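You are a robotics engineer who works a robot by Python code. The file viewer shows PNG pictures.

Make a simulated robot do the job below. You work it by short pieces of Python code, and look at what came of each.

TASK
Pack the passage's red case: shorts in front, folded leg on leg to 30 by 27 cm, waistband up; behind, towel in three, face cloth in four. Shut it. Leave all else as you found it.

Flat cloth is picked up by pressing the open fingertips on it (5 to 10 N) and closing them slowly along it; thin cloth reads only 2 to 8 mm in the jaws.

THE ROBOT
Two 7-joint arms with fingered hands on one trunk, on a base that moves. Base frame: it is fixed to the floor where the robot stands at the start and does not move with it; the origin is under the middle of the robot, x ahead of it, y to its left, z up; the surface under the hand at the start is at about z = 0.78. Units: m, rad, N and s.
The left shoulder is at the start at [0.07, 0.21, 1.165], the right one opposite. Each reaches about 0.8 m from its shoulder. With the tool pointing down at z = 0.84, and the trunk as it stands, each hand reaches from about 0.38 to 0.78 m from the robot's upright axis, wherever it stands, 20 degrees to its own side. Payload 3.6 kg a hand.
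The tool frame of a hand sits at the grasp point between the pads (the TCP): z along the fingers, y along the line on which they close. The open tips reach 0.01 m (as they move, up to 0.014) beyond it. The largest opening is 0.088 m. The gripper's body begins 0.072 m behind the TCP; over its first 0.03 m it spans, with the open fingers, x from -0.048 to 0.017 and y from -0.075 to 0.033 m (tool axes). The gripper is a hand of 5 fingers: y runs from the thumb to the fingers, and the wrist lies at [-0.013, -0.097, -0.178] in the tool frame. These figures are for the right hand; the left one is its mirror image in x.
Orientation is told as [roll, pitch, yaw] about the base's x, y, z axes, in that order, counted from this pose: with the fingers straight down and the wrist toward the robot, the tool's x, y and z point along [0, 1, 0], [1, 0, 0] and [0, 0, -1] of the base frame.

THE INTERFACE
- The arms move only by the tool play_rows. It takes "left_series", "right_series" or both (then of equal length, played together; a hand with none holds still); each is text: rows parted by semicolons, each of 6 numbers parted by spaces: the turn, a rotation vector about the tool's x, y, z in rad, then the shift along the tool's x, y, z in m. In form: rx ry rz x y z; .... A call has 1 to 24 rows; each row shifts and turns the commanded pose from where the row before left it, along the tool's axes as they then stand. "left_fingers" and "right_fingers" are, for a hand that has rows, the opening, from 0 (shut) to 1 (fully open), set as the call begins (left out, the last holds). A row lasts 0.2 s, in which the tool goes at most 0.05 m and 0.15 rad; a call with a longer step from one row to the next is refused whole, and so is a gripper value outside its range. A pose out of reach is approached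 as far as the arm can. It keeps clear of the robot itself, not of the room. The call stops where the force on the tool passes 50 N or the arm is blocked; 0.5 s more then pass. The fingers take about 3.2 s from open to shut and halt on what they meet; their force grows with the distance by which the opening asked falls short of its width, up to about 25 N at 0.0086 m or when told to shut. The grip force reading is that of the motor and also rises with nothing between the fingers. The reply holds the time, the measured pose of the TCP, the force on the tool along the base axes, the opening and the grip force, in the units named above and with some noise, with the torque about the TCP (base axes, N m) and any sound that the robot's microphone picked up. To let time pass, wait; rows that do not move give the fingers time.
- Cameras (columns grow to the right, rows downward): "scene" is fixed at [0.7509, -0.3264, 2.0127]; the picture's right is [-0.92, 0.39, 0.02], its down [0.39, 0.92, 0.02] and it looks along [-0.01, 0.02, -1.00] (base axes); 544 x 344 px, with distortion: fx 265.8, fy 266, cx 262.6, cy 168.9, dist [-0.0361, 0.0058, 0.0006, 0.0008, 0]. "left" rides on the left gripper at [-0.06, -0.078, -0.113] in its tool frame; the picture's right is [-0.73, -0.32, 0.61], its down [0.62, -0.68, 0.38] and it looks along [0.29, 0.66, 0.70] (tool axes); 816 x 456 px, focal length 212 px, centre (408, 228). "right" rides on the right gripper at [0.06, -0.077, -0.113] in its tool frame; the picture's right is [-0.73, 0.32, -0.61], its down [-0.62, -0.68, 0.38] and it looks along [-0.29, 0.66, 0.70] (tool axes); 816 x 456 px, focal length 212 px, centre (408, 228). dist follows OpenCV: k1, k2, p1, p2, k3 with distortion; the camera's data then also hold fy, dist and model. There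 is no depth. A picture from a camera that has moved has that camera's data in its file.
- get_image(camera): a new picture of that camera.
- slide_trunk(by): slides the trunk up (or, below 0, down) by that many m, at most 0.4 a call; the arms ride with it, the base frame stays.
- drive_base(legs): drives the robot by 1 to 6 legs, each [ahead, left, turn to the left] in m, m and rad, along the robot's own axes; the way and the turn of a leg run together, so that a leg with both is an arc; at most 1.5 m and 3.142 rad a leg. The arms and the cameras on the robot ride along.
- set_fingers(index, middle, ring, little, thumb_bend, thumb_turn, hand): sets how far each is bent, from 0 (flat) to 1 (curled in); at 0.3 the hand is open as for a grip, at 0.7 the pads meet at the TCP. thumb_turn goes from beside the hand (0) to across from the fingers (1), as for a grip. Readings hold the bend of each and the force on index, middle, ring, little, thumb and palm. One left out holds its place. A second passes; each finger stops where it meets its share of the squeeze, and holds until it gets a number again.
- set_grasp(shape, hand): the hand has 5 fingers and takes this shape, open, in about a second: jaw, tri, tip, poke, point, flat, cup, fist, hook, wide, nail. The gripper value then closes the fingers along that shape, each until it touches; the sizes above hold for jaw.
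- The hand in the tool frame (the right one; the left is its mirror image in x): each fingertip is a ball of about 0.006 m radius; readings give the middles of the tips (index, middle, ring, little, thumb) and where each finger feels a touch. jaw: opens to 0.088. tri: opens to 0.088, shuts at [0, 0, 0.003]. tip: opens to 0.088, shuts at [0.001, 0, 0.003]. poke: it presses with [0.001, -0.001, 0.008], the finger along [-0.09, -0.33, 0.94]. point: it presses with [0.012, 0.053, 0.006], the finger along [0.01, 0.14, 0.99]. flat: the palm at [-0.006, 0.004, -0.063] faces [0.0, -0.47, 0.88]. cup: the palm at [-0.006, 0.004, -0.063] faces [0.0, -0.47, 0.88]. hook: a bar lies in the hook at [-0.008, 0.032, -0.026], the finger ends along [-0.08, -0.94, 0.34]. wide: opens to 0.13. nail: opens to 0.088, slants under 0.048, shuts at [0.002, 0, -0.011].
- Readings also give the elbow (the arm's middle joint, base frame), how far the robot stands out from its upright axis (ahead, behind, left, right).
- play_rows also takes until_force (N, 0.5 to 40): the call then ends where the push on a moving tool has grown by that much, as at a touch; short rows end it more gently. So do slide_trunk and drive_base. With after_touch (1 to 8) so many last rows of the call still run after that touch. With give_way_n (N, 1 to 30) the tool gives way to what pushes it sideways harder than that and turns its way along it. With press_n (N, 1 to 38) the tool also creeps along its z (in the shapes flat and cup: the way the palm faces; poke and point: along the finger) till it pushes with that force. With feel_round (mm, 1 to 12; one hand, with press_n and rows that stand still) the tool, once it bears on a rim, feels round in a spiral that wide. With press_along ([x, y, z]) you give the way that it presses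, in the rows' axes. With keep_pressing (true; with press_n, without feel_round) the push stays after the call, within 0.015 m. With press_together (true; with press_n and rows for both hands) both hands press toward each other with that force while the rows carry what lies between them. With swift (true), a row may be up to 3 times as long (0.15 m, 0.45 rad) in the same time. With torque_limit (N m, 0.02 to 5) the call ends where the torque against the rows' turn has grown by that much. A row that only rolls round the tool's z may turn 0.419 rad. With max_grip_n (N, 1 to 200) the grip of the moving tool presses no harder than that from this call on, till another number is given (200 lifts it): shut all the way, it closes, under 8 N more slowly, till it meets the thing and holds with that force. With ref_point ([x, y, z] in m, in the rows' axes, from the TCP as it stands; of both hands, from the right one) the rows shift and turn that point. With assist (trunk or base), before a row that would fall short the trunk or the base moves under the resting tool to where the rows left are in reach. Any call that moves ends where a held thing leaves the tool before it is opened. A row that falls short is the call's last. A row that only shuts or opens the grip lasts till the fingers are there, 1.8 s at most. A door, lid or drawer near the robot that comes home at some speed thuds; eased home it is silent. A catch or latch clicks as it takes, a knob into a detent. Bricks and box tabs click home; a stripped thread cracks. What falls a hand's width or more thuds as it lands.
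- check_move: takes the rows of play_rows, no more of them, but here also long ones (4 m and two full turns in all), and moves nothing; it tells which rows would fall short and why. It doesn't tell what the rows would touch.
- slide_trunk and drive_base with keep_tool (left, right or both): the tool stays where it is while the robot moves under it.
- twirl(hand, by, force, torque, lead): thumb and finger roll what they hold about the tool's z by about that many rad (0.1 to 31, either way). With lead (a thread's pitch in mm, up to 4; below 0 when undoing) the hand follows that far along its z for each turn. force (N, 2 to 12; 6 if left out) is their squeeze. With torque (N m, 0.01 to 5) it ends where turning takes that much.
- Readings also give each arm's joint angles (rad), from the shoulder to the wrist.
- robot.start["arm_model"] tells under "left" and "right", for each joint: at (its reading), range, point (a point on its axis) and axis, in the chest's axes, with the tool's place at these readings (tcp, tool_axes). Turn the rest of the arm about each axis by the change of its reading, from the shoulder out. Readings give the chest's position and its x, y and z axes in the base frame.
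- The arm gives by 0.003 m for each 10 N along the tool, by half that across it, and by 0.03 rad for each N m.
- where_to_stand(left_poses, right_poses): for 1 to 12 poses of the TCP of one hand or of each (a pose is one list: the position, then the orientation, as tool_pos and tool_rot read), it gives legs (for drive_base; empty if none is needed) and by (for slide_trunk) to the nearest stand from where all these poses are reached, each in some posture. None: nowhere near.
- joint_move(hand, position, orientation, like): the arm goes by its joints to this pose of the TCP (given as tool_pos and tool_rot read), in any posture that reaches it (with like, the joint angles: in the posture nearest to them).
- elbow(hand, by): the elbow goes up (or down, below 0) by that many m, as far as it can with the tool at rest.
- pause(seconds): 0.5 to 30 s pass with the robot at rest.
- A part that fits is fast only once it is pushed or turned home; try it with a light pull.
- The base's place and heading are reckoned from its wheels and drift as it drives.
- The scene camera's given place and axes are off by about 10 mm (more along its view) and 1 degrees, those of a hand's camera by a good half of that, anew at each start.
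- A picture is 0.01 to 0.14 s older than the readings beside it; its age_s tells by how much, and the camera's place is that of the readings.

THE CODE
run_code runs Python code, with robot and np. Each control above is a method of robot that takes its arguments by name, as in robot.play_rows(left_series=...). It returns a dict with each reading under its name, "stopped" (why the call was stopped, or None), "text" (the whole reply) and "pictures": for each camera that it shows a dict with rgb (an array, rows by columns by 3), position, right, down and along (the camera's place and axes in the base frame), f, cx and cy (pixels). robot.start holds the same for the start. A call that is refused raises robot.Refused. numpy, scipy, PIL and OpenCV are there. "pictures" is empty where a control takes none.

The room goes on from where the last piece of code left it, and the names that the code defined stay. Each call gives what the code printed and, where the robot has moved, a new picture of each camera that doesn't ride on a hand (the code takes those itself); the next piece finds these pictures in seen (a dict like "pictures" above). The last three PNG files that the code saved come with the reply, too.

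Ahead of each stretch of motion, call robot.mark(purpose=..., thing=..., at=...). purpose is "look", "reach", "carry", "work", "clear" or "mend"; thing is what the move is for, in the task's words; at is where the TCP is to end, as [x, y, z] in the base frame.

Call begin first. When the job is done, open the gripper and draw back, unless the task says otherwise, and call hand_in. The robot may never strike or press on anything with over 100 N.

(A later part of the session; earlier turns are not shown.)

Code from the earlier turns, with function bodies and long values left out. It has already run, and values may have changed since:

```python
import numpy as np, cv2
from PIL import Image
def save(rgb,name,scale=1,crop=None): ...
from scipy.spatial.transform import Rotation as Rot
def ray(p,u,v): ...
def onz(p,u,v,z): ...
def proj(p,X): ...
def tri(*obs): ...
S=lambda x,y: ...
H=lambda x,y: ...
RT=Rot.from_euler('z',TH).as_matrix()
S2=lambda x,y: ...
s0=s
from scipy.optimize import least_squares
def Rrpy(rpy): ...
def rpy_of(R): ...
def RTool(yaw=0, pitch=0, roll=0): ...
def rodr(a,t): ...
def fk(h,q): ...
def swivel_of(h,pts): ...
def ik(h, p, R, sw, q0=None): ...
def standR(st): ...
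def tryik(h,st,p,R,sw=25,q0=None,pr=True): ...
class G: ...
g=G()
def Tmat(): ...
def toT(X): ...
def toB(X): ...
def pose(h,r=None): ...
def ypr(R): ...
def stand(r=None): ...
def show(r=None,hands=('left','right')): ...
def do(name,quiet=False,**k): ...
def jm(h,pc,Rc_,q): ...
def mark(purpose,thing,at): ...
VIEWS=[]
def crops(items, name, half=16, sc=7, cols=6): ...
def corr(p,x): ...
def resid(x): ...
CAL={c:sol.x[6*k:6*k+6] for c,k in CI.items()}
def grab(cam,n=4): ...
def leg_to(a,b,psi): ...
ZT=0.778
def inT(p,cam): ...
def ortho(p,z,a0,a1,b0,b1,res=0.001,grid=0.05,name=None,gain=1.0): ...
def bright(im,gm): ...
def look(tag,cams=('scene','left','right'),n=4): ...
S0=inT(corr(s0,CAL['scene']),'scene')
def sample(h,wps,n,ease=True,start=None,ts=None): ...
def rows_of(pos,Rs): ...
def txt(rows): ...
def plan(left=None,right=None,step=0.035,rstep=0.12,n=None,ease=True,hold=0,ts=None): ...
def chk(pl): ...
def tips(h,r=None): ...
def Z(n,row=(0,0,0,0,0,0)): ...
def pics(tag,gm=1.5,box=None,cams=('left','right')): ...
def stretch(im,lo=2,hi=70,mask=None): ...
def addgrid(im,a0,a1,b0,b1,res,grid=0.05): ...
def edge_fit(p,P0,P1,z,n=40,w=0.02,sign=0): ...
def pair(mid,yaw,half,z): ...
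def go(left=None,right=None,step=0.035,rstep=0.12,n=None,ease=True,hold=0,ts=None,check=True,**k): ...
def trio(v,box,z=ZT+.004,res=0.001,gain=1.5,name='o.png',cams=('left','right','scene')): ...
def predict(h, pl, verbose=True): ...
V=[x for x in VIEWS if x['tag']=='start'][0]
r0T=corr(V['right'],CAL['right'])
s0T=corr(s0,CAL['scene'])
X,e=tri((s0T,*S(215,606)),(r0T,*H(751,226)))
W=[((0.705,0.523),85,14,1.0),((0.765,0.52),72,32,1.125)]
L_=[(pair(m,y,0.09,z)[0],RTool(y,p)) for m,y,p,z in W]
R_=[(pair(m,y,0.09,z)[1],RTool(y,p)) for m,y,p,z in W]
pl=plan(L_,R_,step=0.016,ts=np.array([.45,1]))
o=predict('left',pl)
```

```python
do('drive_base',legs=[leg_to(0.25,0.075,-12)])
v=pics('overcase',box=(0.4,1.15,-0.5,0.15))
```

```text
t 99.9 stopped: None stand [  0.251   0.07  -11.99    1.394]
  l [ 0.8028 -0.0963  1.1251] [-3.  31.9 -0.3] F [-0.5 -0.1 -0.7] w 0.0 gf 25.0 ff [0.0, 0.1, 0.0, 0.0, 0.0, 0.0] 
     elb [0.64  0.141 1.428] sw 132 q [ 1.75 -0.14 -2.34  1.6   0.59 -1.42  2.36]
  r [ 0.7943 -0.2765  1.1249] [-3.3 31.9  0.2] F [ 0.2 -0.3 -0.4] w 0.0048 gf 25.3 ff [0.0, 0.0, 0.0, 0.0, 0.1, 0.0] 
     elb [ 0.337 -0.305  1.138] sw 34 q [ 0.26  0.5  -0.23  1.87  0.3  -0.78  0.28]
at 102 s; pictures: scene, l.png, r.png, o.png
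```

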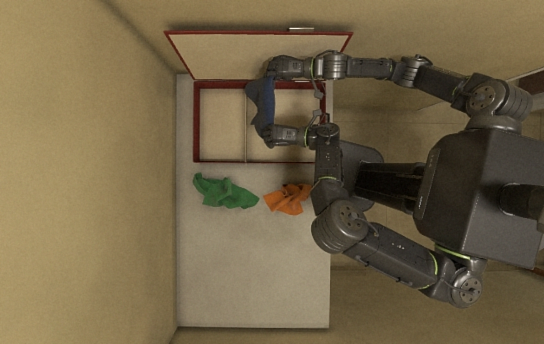

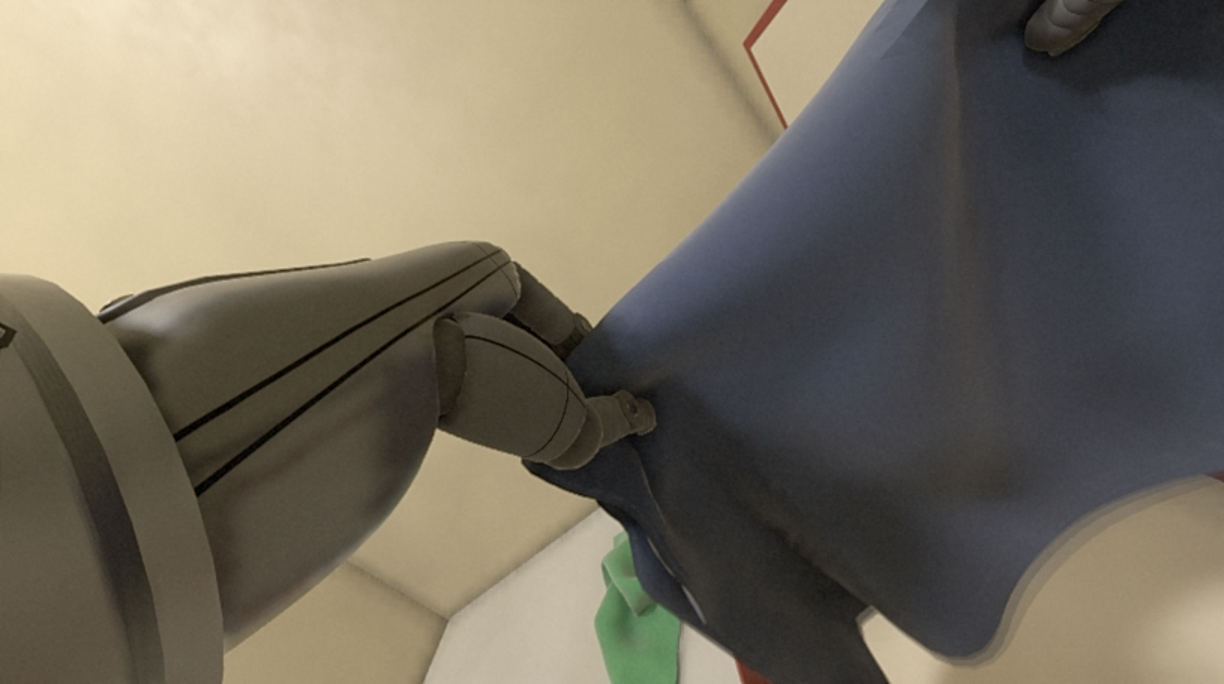

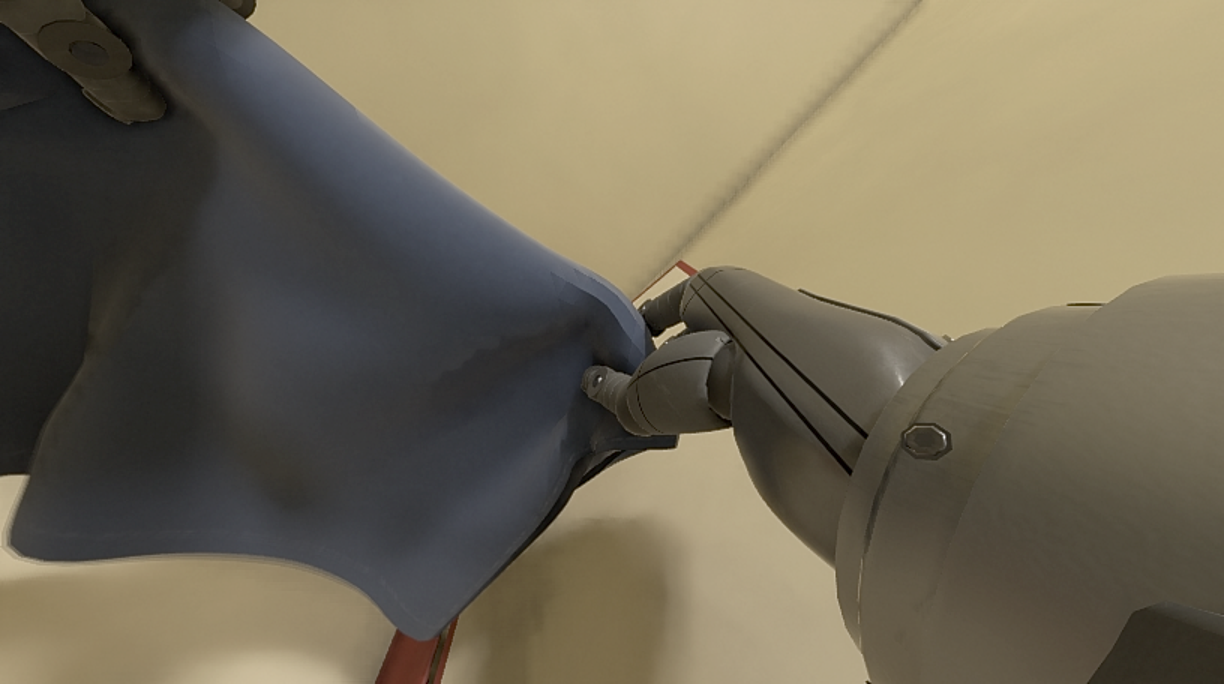

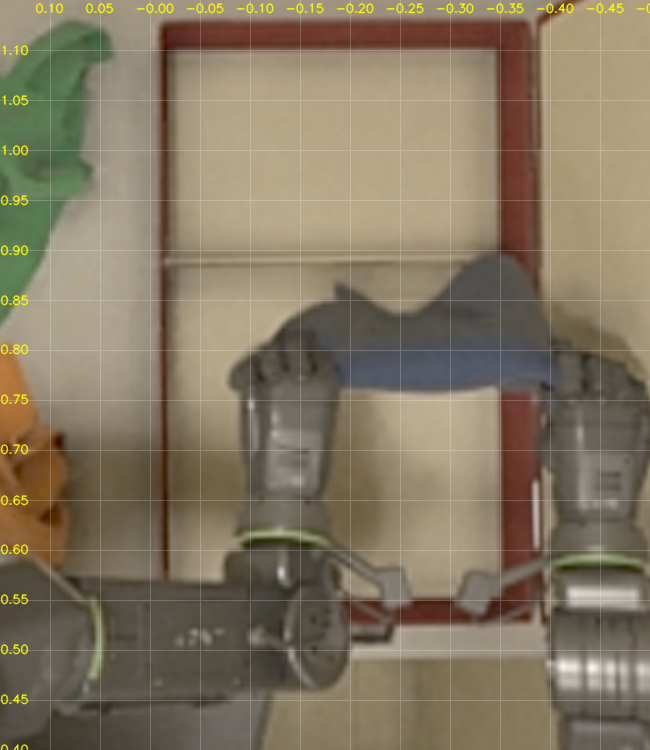

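```python
def ona(p,u,v_,a):
    o,d=ray(p,u,v_);return o+d*(a-o[0])/d[0]
LIDF=ona(S0,*S(96,85),1.104);LIDN=ona(S0,*S(854,89),0.549);print(LIDF,LIDN)
it=[(v['left'],*H(743,44),'l lid'),(v['right'],*H(680,260),'r lid'),(v['left'],*H(447,617),'l FL'),(S0,*S(96,85),'s lid'),(S0,*S(854,89),'s lidN')]
for c,X in (('left',LIDF),('right',LIDF),('left',(1.204,0.763,ZT))): it.append((v[c],*proj(v[c],np.array(X))[0],'pred'))
crops(it,'c.png',half=20,sc=5,cols=5)
im=cv2.resize(bright(v['scene']['rgb'],1.5),None,fx=5,fy=5,interpolation=cv2.INTER_CUBIC)
def dots(im,p,P,sc,col=(255,0,0),off=(0,0)):
    for u,w in proj(p,np.array(P)): cv2.circle(im,(int(round((u-off[0]+.5)*sc-.5)),int(round((w-off[1]+.5)*sc-.5))),3,col,-1)
for h in ('left','right'):
    p,R=pose(h);q=g.last[h+'_joint angles'];pts=fk(h,q)[2];Rc,c=standR(stand())
    dots(im,v['scene'],[p,v[h]['position'],Rc@pts[5]+c,Rc@pts[3]+c,Rc@pts[1]+c],5)
Image.fromarray(im[150:1650,1100:2700]).resize((1200,1125)).save('s.png')
```

```text
[ 1.104  -0.3863  1.2313] [ 0.549  -0.3994  1.2162]
at 102 s; pictures: c.png, s.png
```

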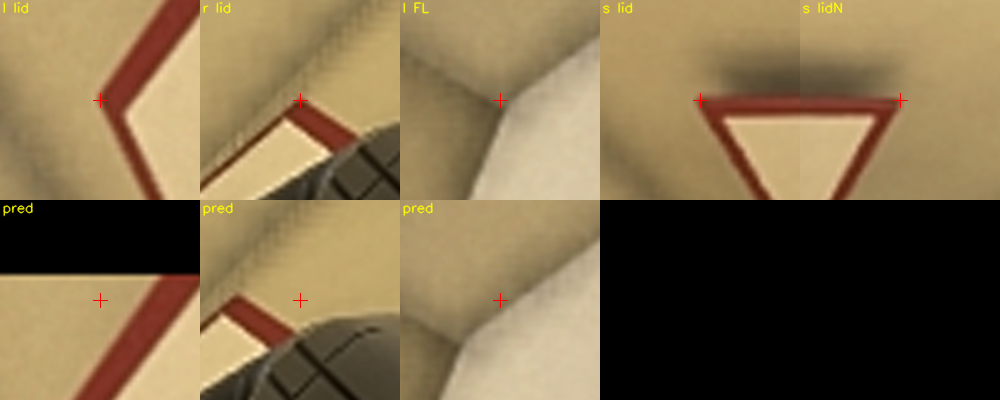

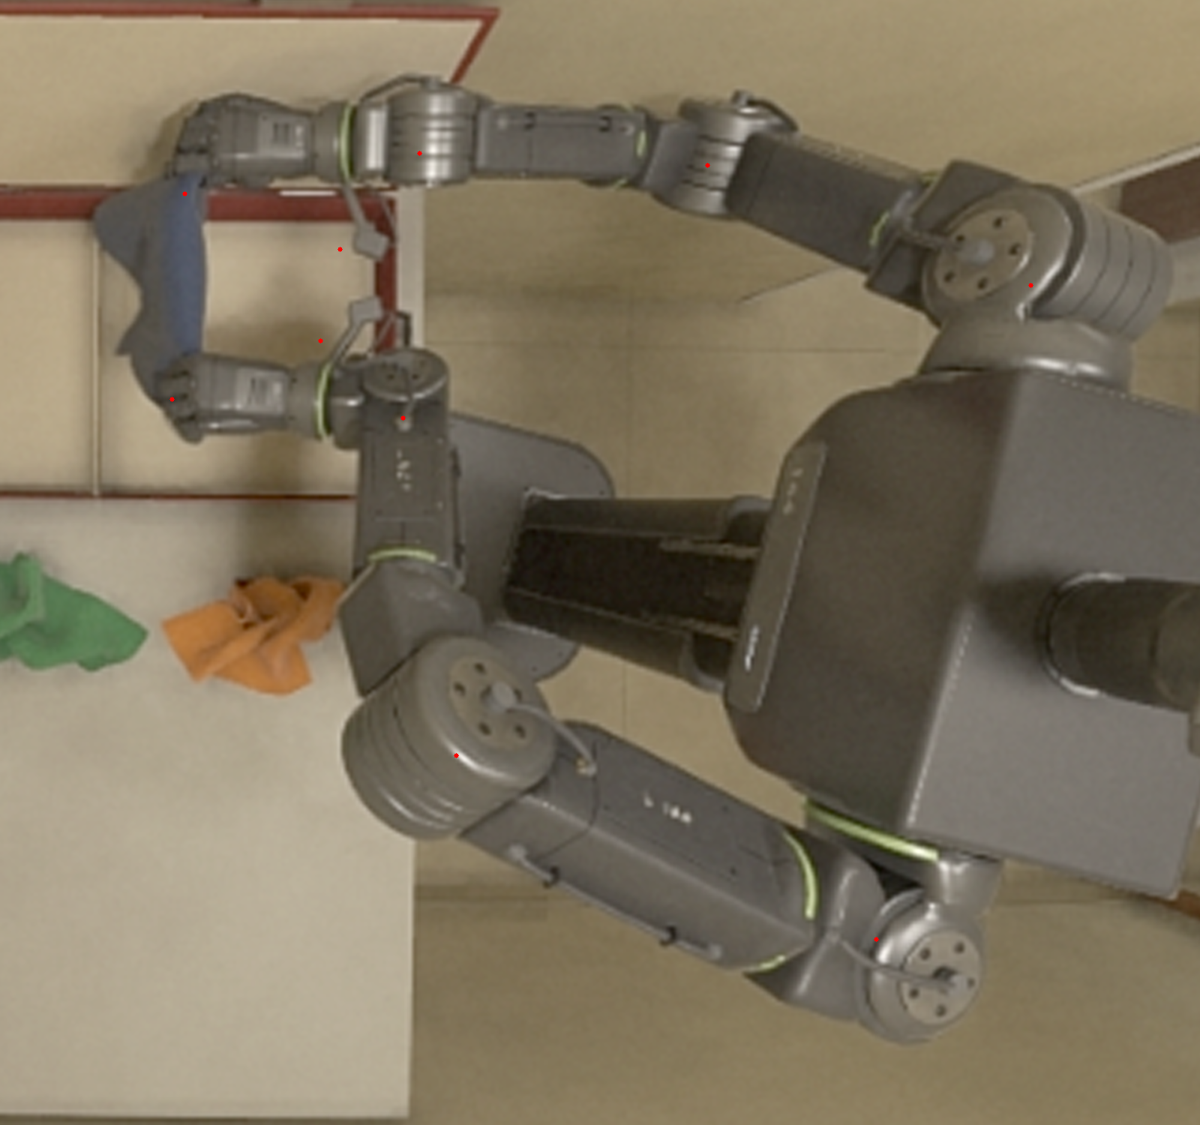

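```python
def shiftcam(p,x,c0):
    Rz=Rot.from_euler('z',x[2]).as_matrix();q=dict(p)
    q['position']=Rz@(p['position']-c0)+c0+np.array([x[0],x[1],0])
    for k in ('right','down','along'): q[k]=Rz@p[k]
    return q
def apply_reg(x):
    st=stand();c0=np.array([st[0],st[1],0]);Rz=Rot.from_euler('z',x[2]).as_matrix()
    g.off=Rz@(g.off-c0)+c0+np.array([x[0],x[1],0]);g.dpsi-=x[2]
def retag(v):
    for c in v['B']: v[c]=inT(v['B'][c],c)
st=stand();c0=np.array([st[0],st[1],0])
def f(x):
    L=ona(S0,*S(96,85),x[3]);r=[]
    for c,uv,X in (('left',H(743,44),L),('right',H(680,260),L),('left',H(449,620),(1.204,0.763,ZT))):
        r+=list((proj(shiftcam(v[c],x,c0),np.array(X))[0]-uv)/1.5)
    return np.r_[r,x[0]/0.015,x[1]/0.015,x[2]/0.03,(x[3]-1.104)/0.006]
so=least_squares(f,[0,0,0,1.104]);print(so.x,so.fun.round(1),ona(S0,*S(96,85),so.x[3]))
print(shiftcam({'position':pose('right')[0],'right':np.zeros(3),'down':np.zeros(3),'along':np.zeros(3)},so.x,c0)['position'])
```

```text
[ 0.0021 -0.002  -0.0262  1.1097] [ 0.1 -0.1 -0.2 -0.3  0.3  0.   0.1 -0.1 -0.9  1. ] [ 1.1097 -0.3939  1.2159]
[ 0.7871 -0.2926  1.1249]
at 102 s; pictures: none, as the robot has not moved
```

```python
apply_reg(so.x);retag(v);show()
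print(tri((v['left'],*H(965,660)),(v['right'],*H(12,553))))
print(tri((v['left'],*H(868,607)),(v['right'],*H(28,477))))
for z in (0.90,0.92,0.94): print(z,onz(v['right'],*H(425,640),z),onz(v['left'],*H(885,684),z),onz(v['left'],*H(740,662),z),onz(v['left'],*H(640,585),z))
print(g.last['right_fingertips'],g.last['left_fingertips'])
ortho(v['scene'],0.93,0.6,1.0,-0.42,0.05,res=0.0005,name='o.png',gain=1.5);
```

```text
t 99.9 stopped: None stand [  0.253   0.068 -13.492   1.394]
  l [ 0.8003 -0.1128  1.1251] [-4.5 31.9 -0.3] F [-0.5 -0.1 -0.7] w 0.0 gf 25.0 ff [0.0, 0.1, 0.0, 0.0, 0.0, 0.0] 
     elb [0.643 0.128 1.428] sw 132 q [ 1.75 -0.14 -2.34  1.6   0.59 -1.42  2.36]
  r [ 0.7871 -0.2926  1.1249] [-4.8 31.9  0.2] F [ 0.2 -0.3 -0.4] w 0.0048 gf 25.3 ff [0.0, 0.0, 0.0, 0.0, 0.1, 0.0] 
     elb [ 0.329 -0.309  1.138] sw 34 q [ 0.26  0.5  -0.23  1.87  0.3  -0.78  0.28]
(array([ 0.7709, -0.1466,  0.9147]), [0.0001, 0.0001])
(array([ 0.7988, -0.1232,  0.9183]), [0.0031, 0.0031])
0.9 [ 0.7834 -0.3348  0.9   ] [ 0.7799 -0.1048  0.9   ] [ 0.8162 -0.0247  0.9   ] [0.9069 0.0591 0.9   ]
0.92 [ 0.7748 -0.3273  0.92  ] [ 0.7725 -0.1084  0.92  ] [ 0.8062 -0.0341  0.92  ] [0.8902 0.0436 0.92  ]
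0.94 [ 0.7662 -0.3197  0.94  ] [ 0.7651 -0.112   0.94  ] [ 0.7962 -0.0435  0.94  ] [0.8736 0.028  0.94  ]
[[0.0036, 0.023, 0.0031], [-0.0129, 0.0071, 0.0052], [-0.0227, 0.0075, -0.0005], [-0.0352, 0.0105, -0.0097], [0.0065, 0.0079, -0.0026]] [[-0.0052, 0.0053, 0.0042], [0.0084, 0.0012, 0.0056], [0.0234, -0.0009, -0.0004], [0.0358, 0.0005, -0.0107], [-0.0037, -0.0102, 0.0026]]
at 102 s; pictures: o.png
```

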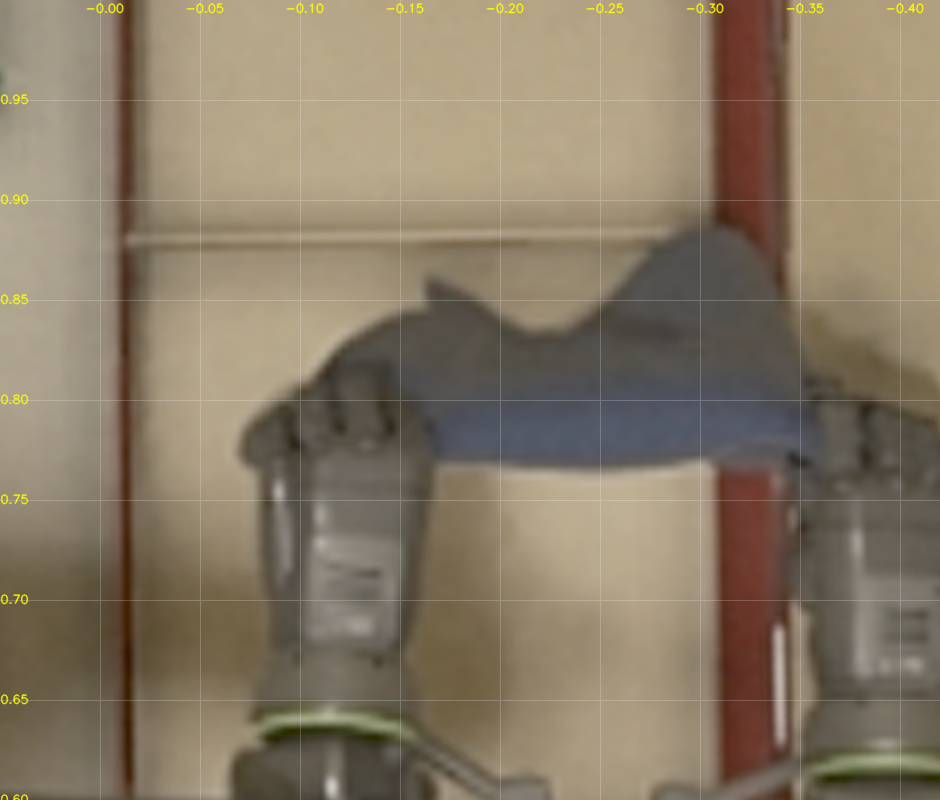

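```python
def two(W,half): return [(pair(m,y,half,z)[0],RTool(y,p)) for m,y,p,z in W],[(pair(m,y,half,z)[1],RTool(y,p)) for m,y,p,z in W]
W=[((0.90,-0.192),0,32,1.125),((0.93,-0.19),2,30,1.085),((0.905,-0.19),2,28,1.03)]
L_,R_=two(W,0.0905)
pl=plan(L_,R_,step=0.016,ts=np.array([.5,.75,1]));predict('left',pl);predict('right',pl)
go(L_,R_,step=0.016,ts=np.array([.5,.75,1]),quiet=True)
W=[((0.85,-0.19),2,26,0.985),((0.79,-0.19),2,22,0.945)]
L_,R_=two(W,0.0905)
pl=plan(L_,R_,step=0.014,ts=np.array([.5,1]));predict('left',pl);predict('right',pl)
go(L_,R_,step=0.014,ts=np.array([.5,1]))
v=pics('lay1');ortho(v['scene'],0.85,0.5,1.1,-0.42,0.05,res=0.0006,name='o.png',gain=1.5);
```

```text
pred l q6 max 1.40 q4 0.90..1.57 elb b 0.11..0.13 zmin 1.33 sw end 131 q end [ 1.42 -0.2  -2.42  0.91  0.61 -1.07  2.19]
 pred r q6 max 0.78 q4 0.99..1.83 elb b -0.31..-0.28 zmin 1.14 sw end 38 q end [ 0.68  0.34 -0.54  1.02  0.64 -0.39 -0.07]
check: every row is in reach
 pred l q6 max 1.36 q4 0.92..1.10 elb b 0.15..0.16 zmin 1.22 sw end 85 q end [ 1.   -0.04 -1.89  1.1   0.07 -1.36  2.01]
 pred r q6 max 0.43 q4 1.04..1.33 elb b -0.30..-0.29 zmin 1.13 sw end 41 q end [ 0.31  0.45 -0.45  1.33  0.51 -0.43  0.02]
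check: every row is in reach
t 110.8 stopped: None stand [  0.253   0.068 -13.489   1.394]
  l [ 0.7868 -0.0997  0.9452] [ 2.  21.8 -0. ] F [ 0.7  0.1 -0.9] w 0.0 gf 24.8 ff [0.0, 0.0, 0.0, 0.1, 0.0, 0.0] 
     elb [0.591 0.17  1.205] sw 76 q [ 0.92 -0.02 -1.75  1.1  -0.05 -1.36  1.92]
  r [ 0.7921 -0.2798  0.9461] [ 2.1 21.8  0. ] F [ 0.9  0.2 -0.4] w 0.0046 gf 25.1 ff [0.0, 0.1, 0.1, 0.1, 0.1, 0.0] 
     elb [ 0.347 -0.295  1.134] sw 40 q [ 0.31  0.45 -0.45  1.34  0.51 -0.43  0.02]
  > left joints allow a turn about the tool's z of: [1.745, -0.175] | right joints allow a turn about the tool's z of: [0.698, -0.175]
at 112 s; pictures: scene, l.png, r.png, o.png
```

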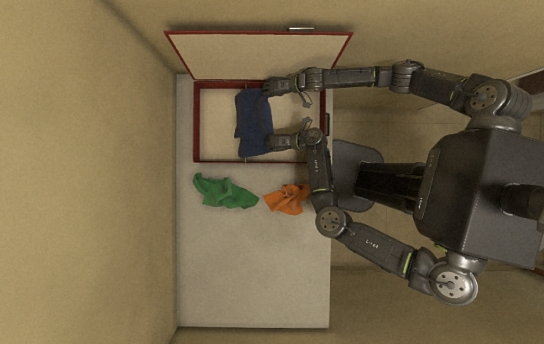

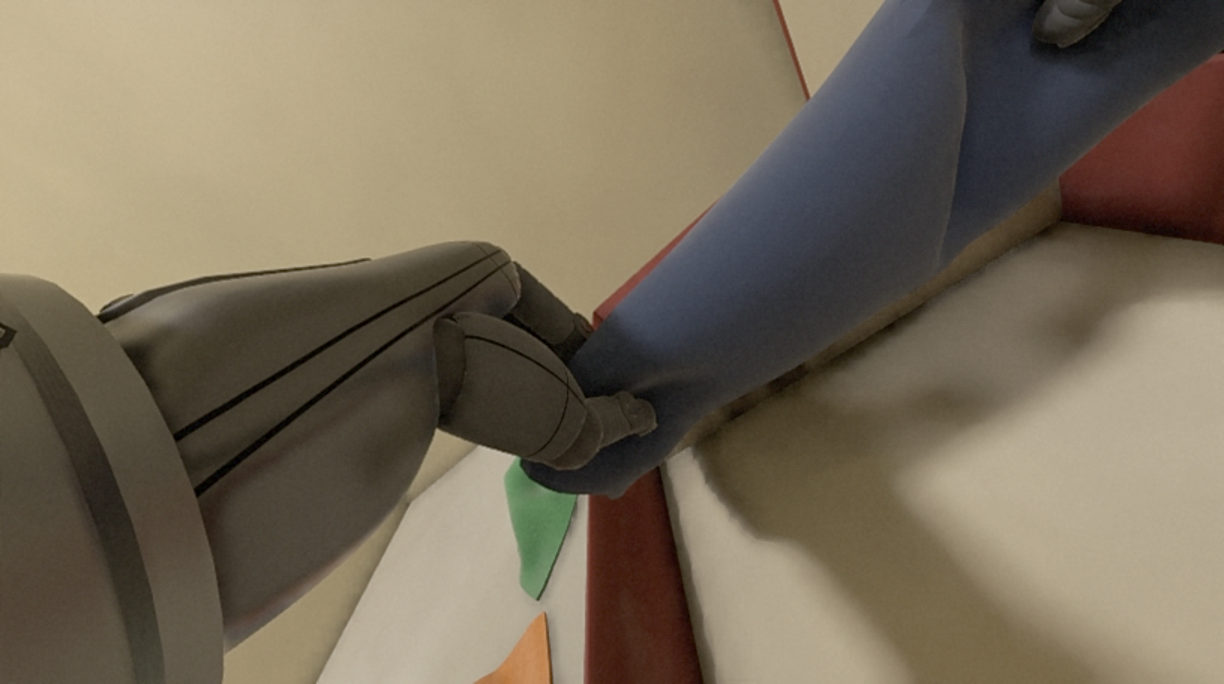

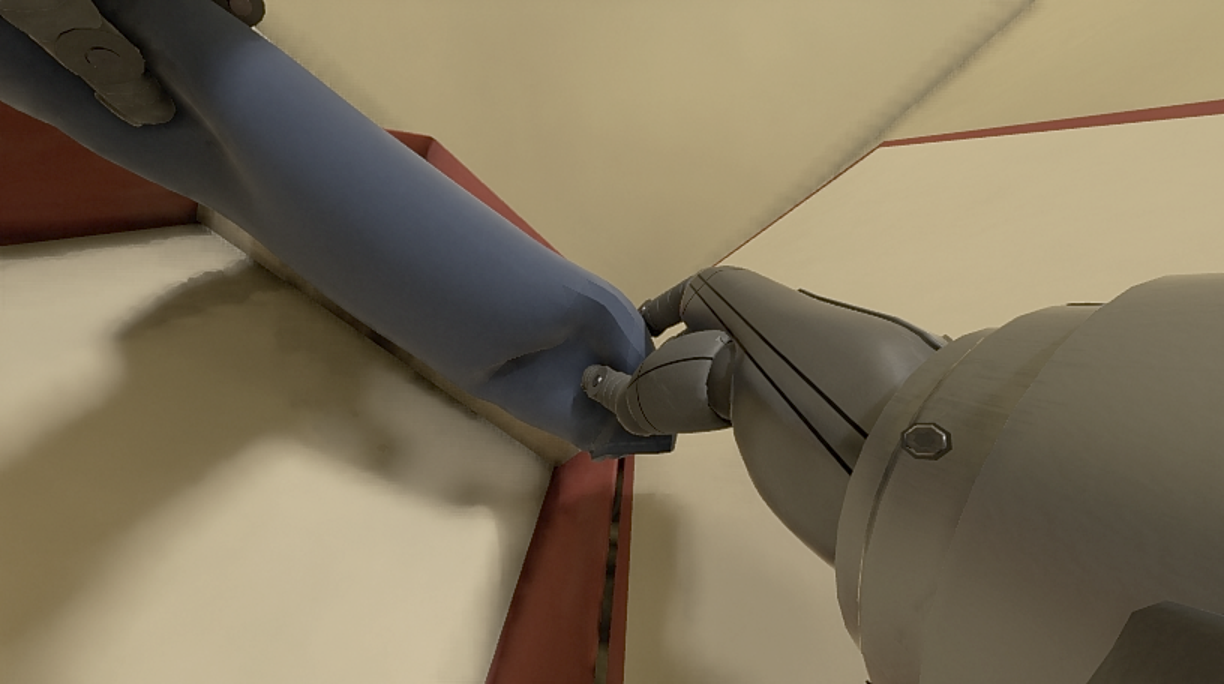

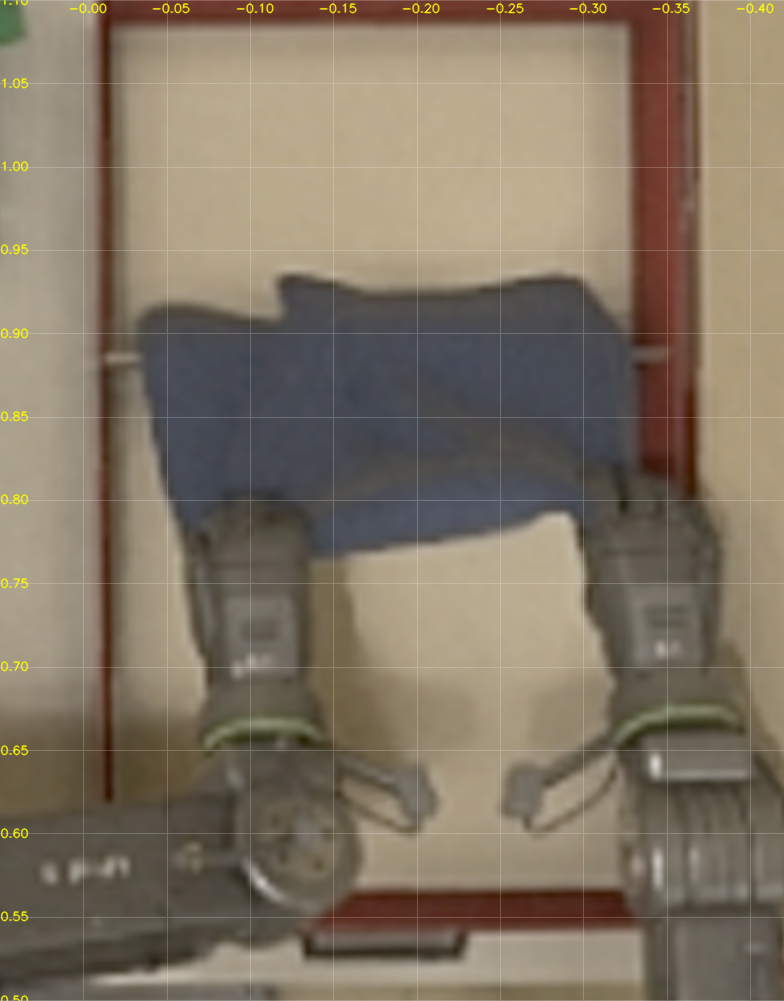

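```python
W=[((0.725,-0.19),2,15,0.895),((0.675,-0.19),2,8,0.855),((0.655,-0.19),2,5,0.835)]
L_,R_=two(W,0.0905)
pl=plan(L_,R_,step=0.013,ts=np.array([.47,.82,1]));predict('left',pl);predict('right',pl)
go(L_,R_,step=0.013,ts=np.array([.47,.82,1]),until_force=8)
v=pics('lay2');ortho(v['scene'],0.80,0.5,1.1,-0.42,0.05,res=0.0006,name='o.png',gain=1.5);
```

```text
pred l q6 max 1.37 q4 1.03..1.11 elb b 0.16..0.17 zmin 1.16 sw end 64 q end [ 0.68 -0.09 -1.78  1.03  0.03 -1.29  1.98]
 pred r q6 max 0.50 q4 1.34..1.41 elb b -0.30..-0.30 zmin 1.12 sw end 49 q end [ 0.06  0.52 -0.45  1.38  0.48 -0.5   0.05]
check: every row is in reach
t 120.5 stopped: None stand [  0.252   0.069 -13.489   1.394]
  l [ 0.6517 -0.1001  0.8358] [ 1.8  5.4 -0. ] F [ 1.3  0.5 -0.3] w 0.0 gf 25.2 ff [0.0, 0.1, 0.0, 0.0, 0.0, 0.1] 
     elb [0.513 0.169 1.139] sw 50 q [ 0.57 -0.08 -1.58  1.03 -0.15 -1.29  1.85]
  r [ 0.6588 -0.2801  0.8343] [1.7 5.  0.1] F [ 0.7 -0.6 -0.6] w 0.0046 gf 25.2 ff [0.0, 0.0, 0.1, 0.1, 0.0, 0.0] 
     elb [ 0.278 -0.296  1.123] sw 49 q [ 0.06  0.52 -0.45  1.37  0.48 -0.5   0.06]
  > left joints allow a turn about the tool's z of: [1.745, -0.175] | right joints allow a turn about the tool's z of: [1.047, -0.349]
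at 121 s; pictures: scene, l.png, r.png, o.png
```

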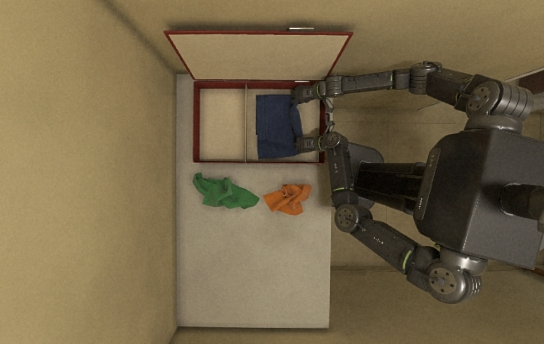

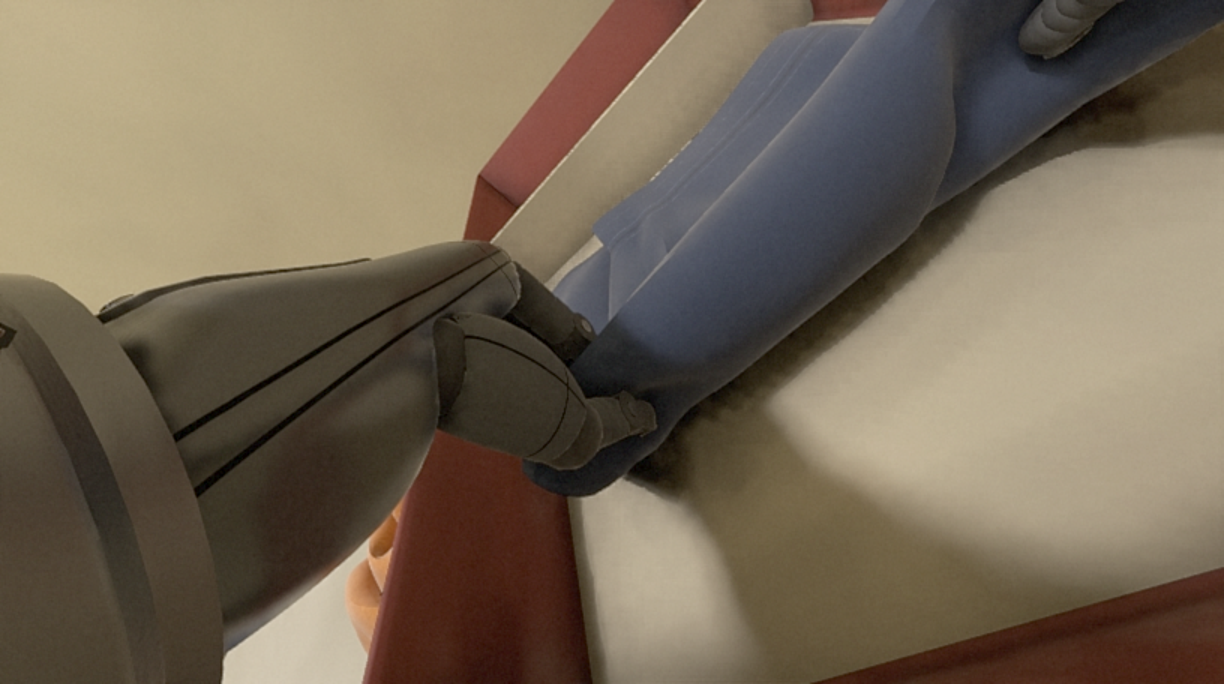

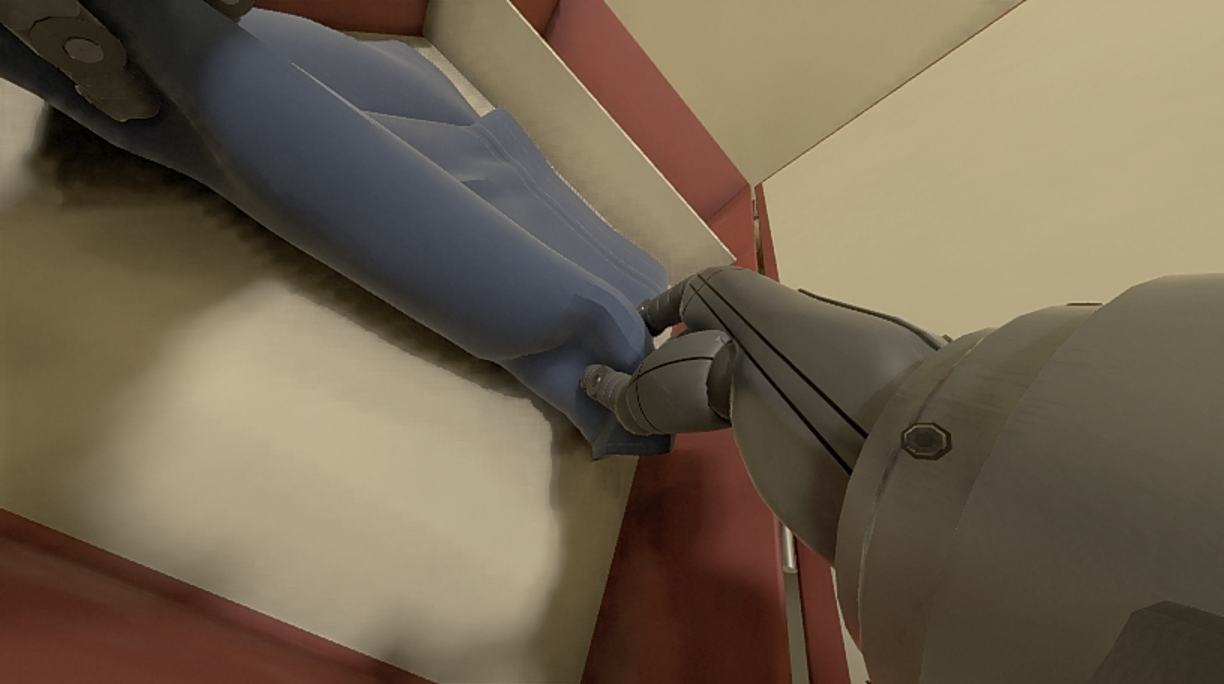

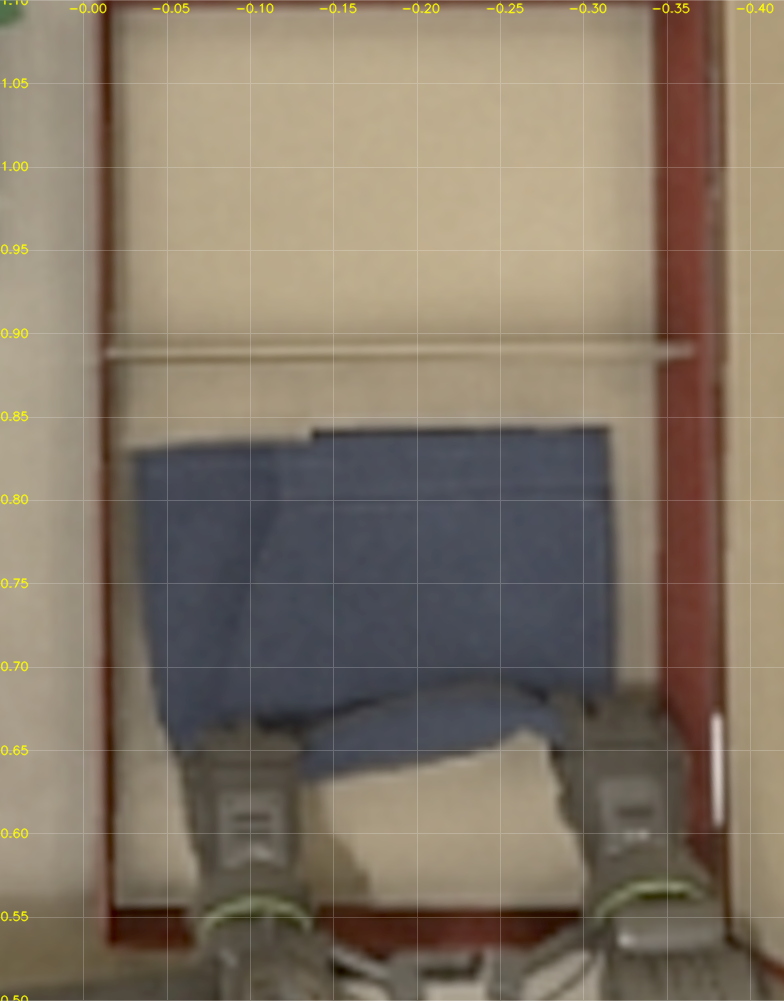

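```python
W=[((0.638,-0.19),2,3,0.816)]
L_,R_=two(W,0.0905)
go(L_,R_,step=0.007,quiet=True)
mark('clear','shorts',(0.64,-0.19,0.95))
W=[((0.628,-0.19),2,1,0.82)]
L_,R_=two(W,0.0905)
go(L_,R_,n=10,left_fingers=0.75,right_fingers=0.75)
v=pics('lay3');ortho(v['scene'],0.80,0.5,1.1,-0.42,0.05,res=0.0006,name='o.png',gain=1.5);
```

```text
check: every row is in reach
check: every row is in reach
t 124.9 stopped: None stand [  0.251   0.069 -13.489   1.394]
  l [ 0.6243 -0.0999  0.8196] [ 2.1  1.1 -0.3] F [0.7 0.4 0. ] w 0.0659 gf 0.1 ff [0.1, 0.0, 0.0, 0.0, 0.0, 0.0] 
     elb [0.506 0.17  1.134] sw 49 q [ 0.55 -0.09 -1.6   1.02 -0.1  -1.27  1.87]
  r [ 0.6301 -0.2806  0.8194] [2.2 0.9 0.2] F [-0.1 -0.3 -0.1] w 0.0643 gf 0.1 ff [0.1, 0.0, 0.0, 0.1, 0.0, 0.0] 
     elb [ 0.266 -0.3    1.125] sw 52 q [ 0.03  0.54 -0.46  1.39  0.49 -0.54  0.06]
  > left joints allow a turn about the tool's z of: [1.745, -0.175] | right joints allow a turn about the tool's z of: [1.047, -0.349]
at 125 s; pictures: scene, l.png, r.png, o.png
```

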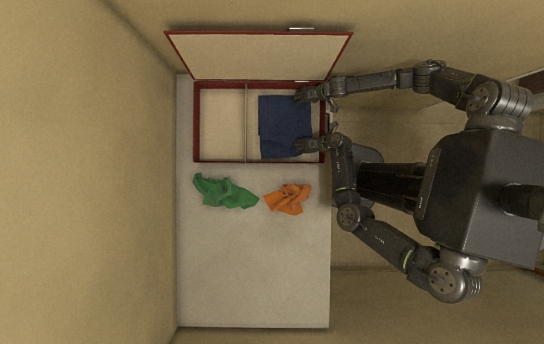

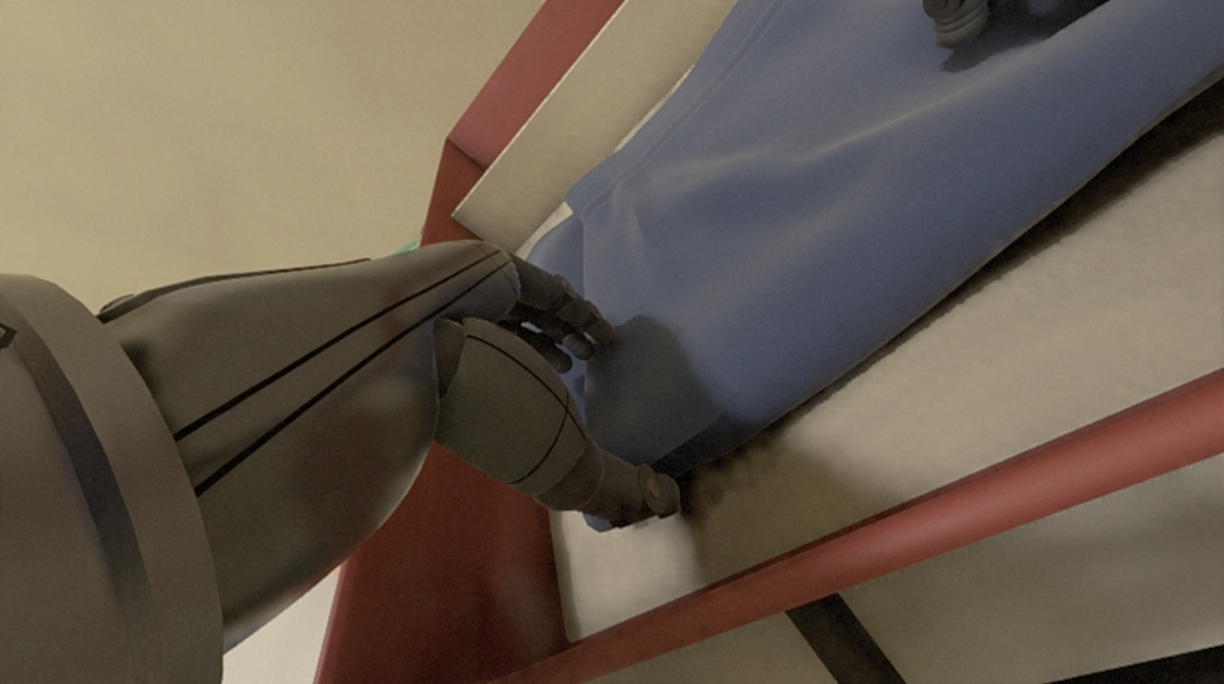

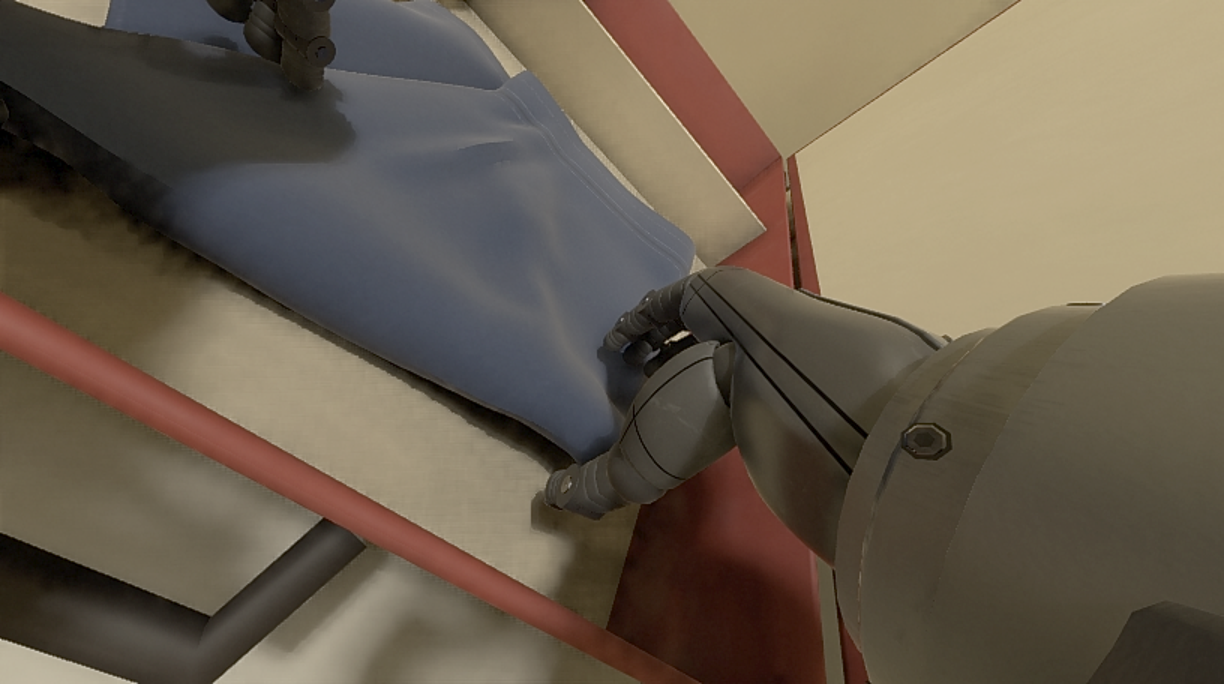

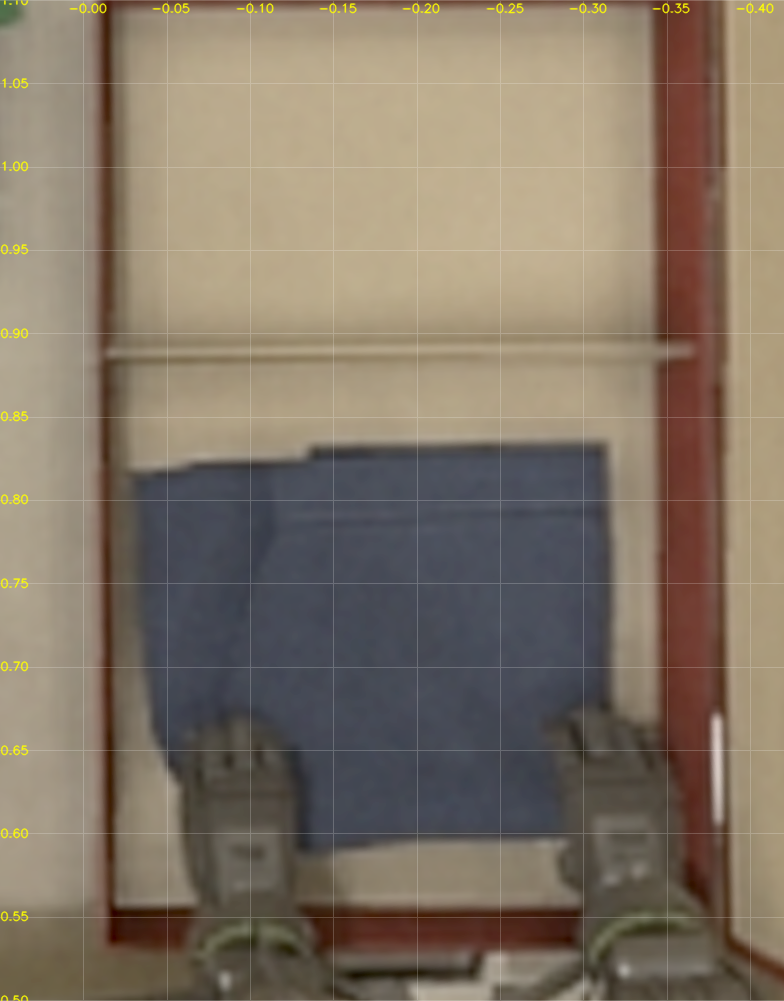

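```python
mark('work','shorts',(0.665,-0.19,0.805))
go(left=[((0.619,-0.10,0.85),RTool(2,1))],right=[((0.626,-0.28,0.85),RTool(2,1))],step=0.012,quiet=True)
go(left=[((0.675,-0.108,0.852),RTool(0,0)),((0.70,-0.115,0.815),RTool(0,0))],right=[((0.68,-0.283,0.852),RTool(0,0)),((0.705,-0.288,0.815),RTool(0,0))],step=0.015,left_fingers=0.35,right_fingers=0.35)
v=pics('lay4');ortho(v['scene'],0.80,0.5,1.1,-0.42,0.05,res=0.0006,name='o.png',gain=1.5);
```

```text
check: every row is in reach
check: every row is in reach
t 128.8 stopped: None stand [  0.252   0.068 -13.489   1.394]
  l [ 0.6994 -0.1153  0.8143] [-0.1 -0.4  0.2] F [-0.3  1.   0.4] w 0.03 gf 0.1 ff [0.0, 0.1, 0.0, 0.0, 0.0, 0.0] 
     elb [0.521 0.122 1.166] sw 60 q [ 0.68 -0.23 -1.62  0.62  0.08 -0.98  1.75]
  r [ 0.7048 -0.2883  0.8156] [-0.1  0.1  0.1] F [-0.7 -0.6  0.6] w 0.0323 gf 0.1 ff [0.0, 0.1, 0.0, 0.0, 0.0, 0.0] 
     elb [ 0.345 -0.281  1.126] sw 44 q [ 0.28  0.41 -0.51  1.08  0.55 -0.54 -0.02]
  > left joints allow a turn about the tool's z of: [1.047, 0.0] | right joints allow a turn about the tool's z of: [1.745, -0.873]
at 129 s; pictures: scene, l.png, r.png, o.png
```

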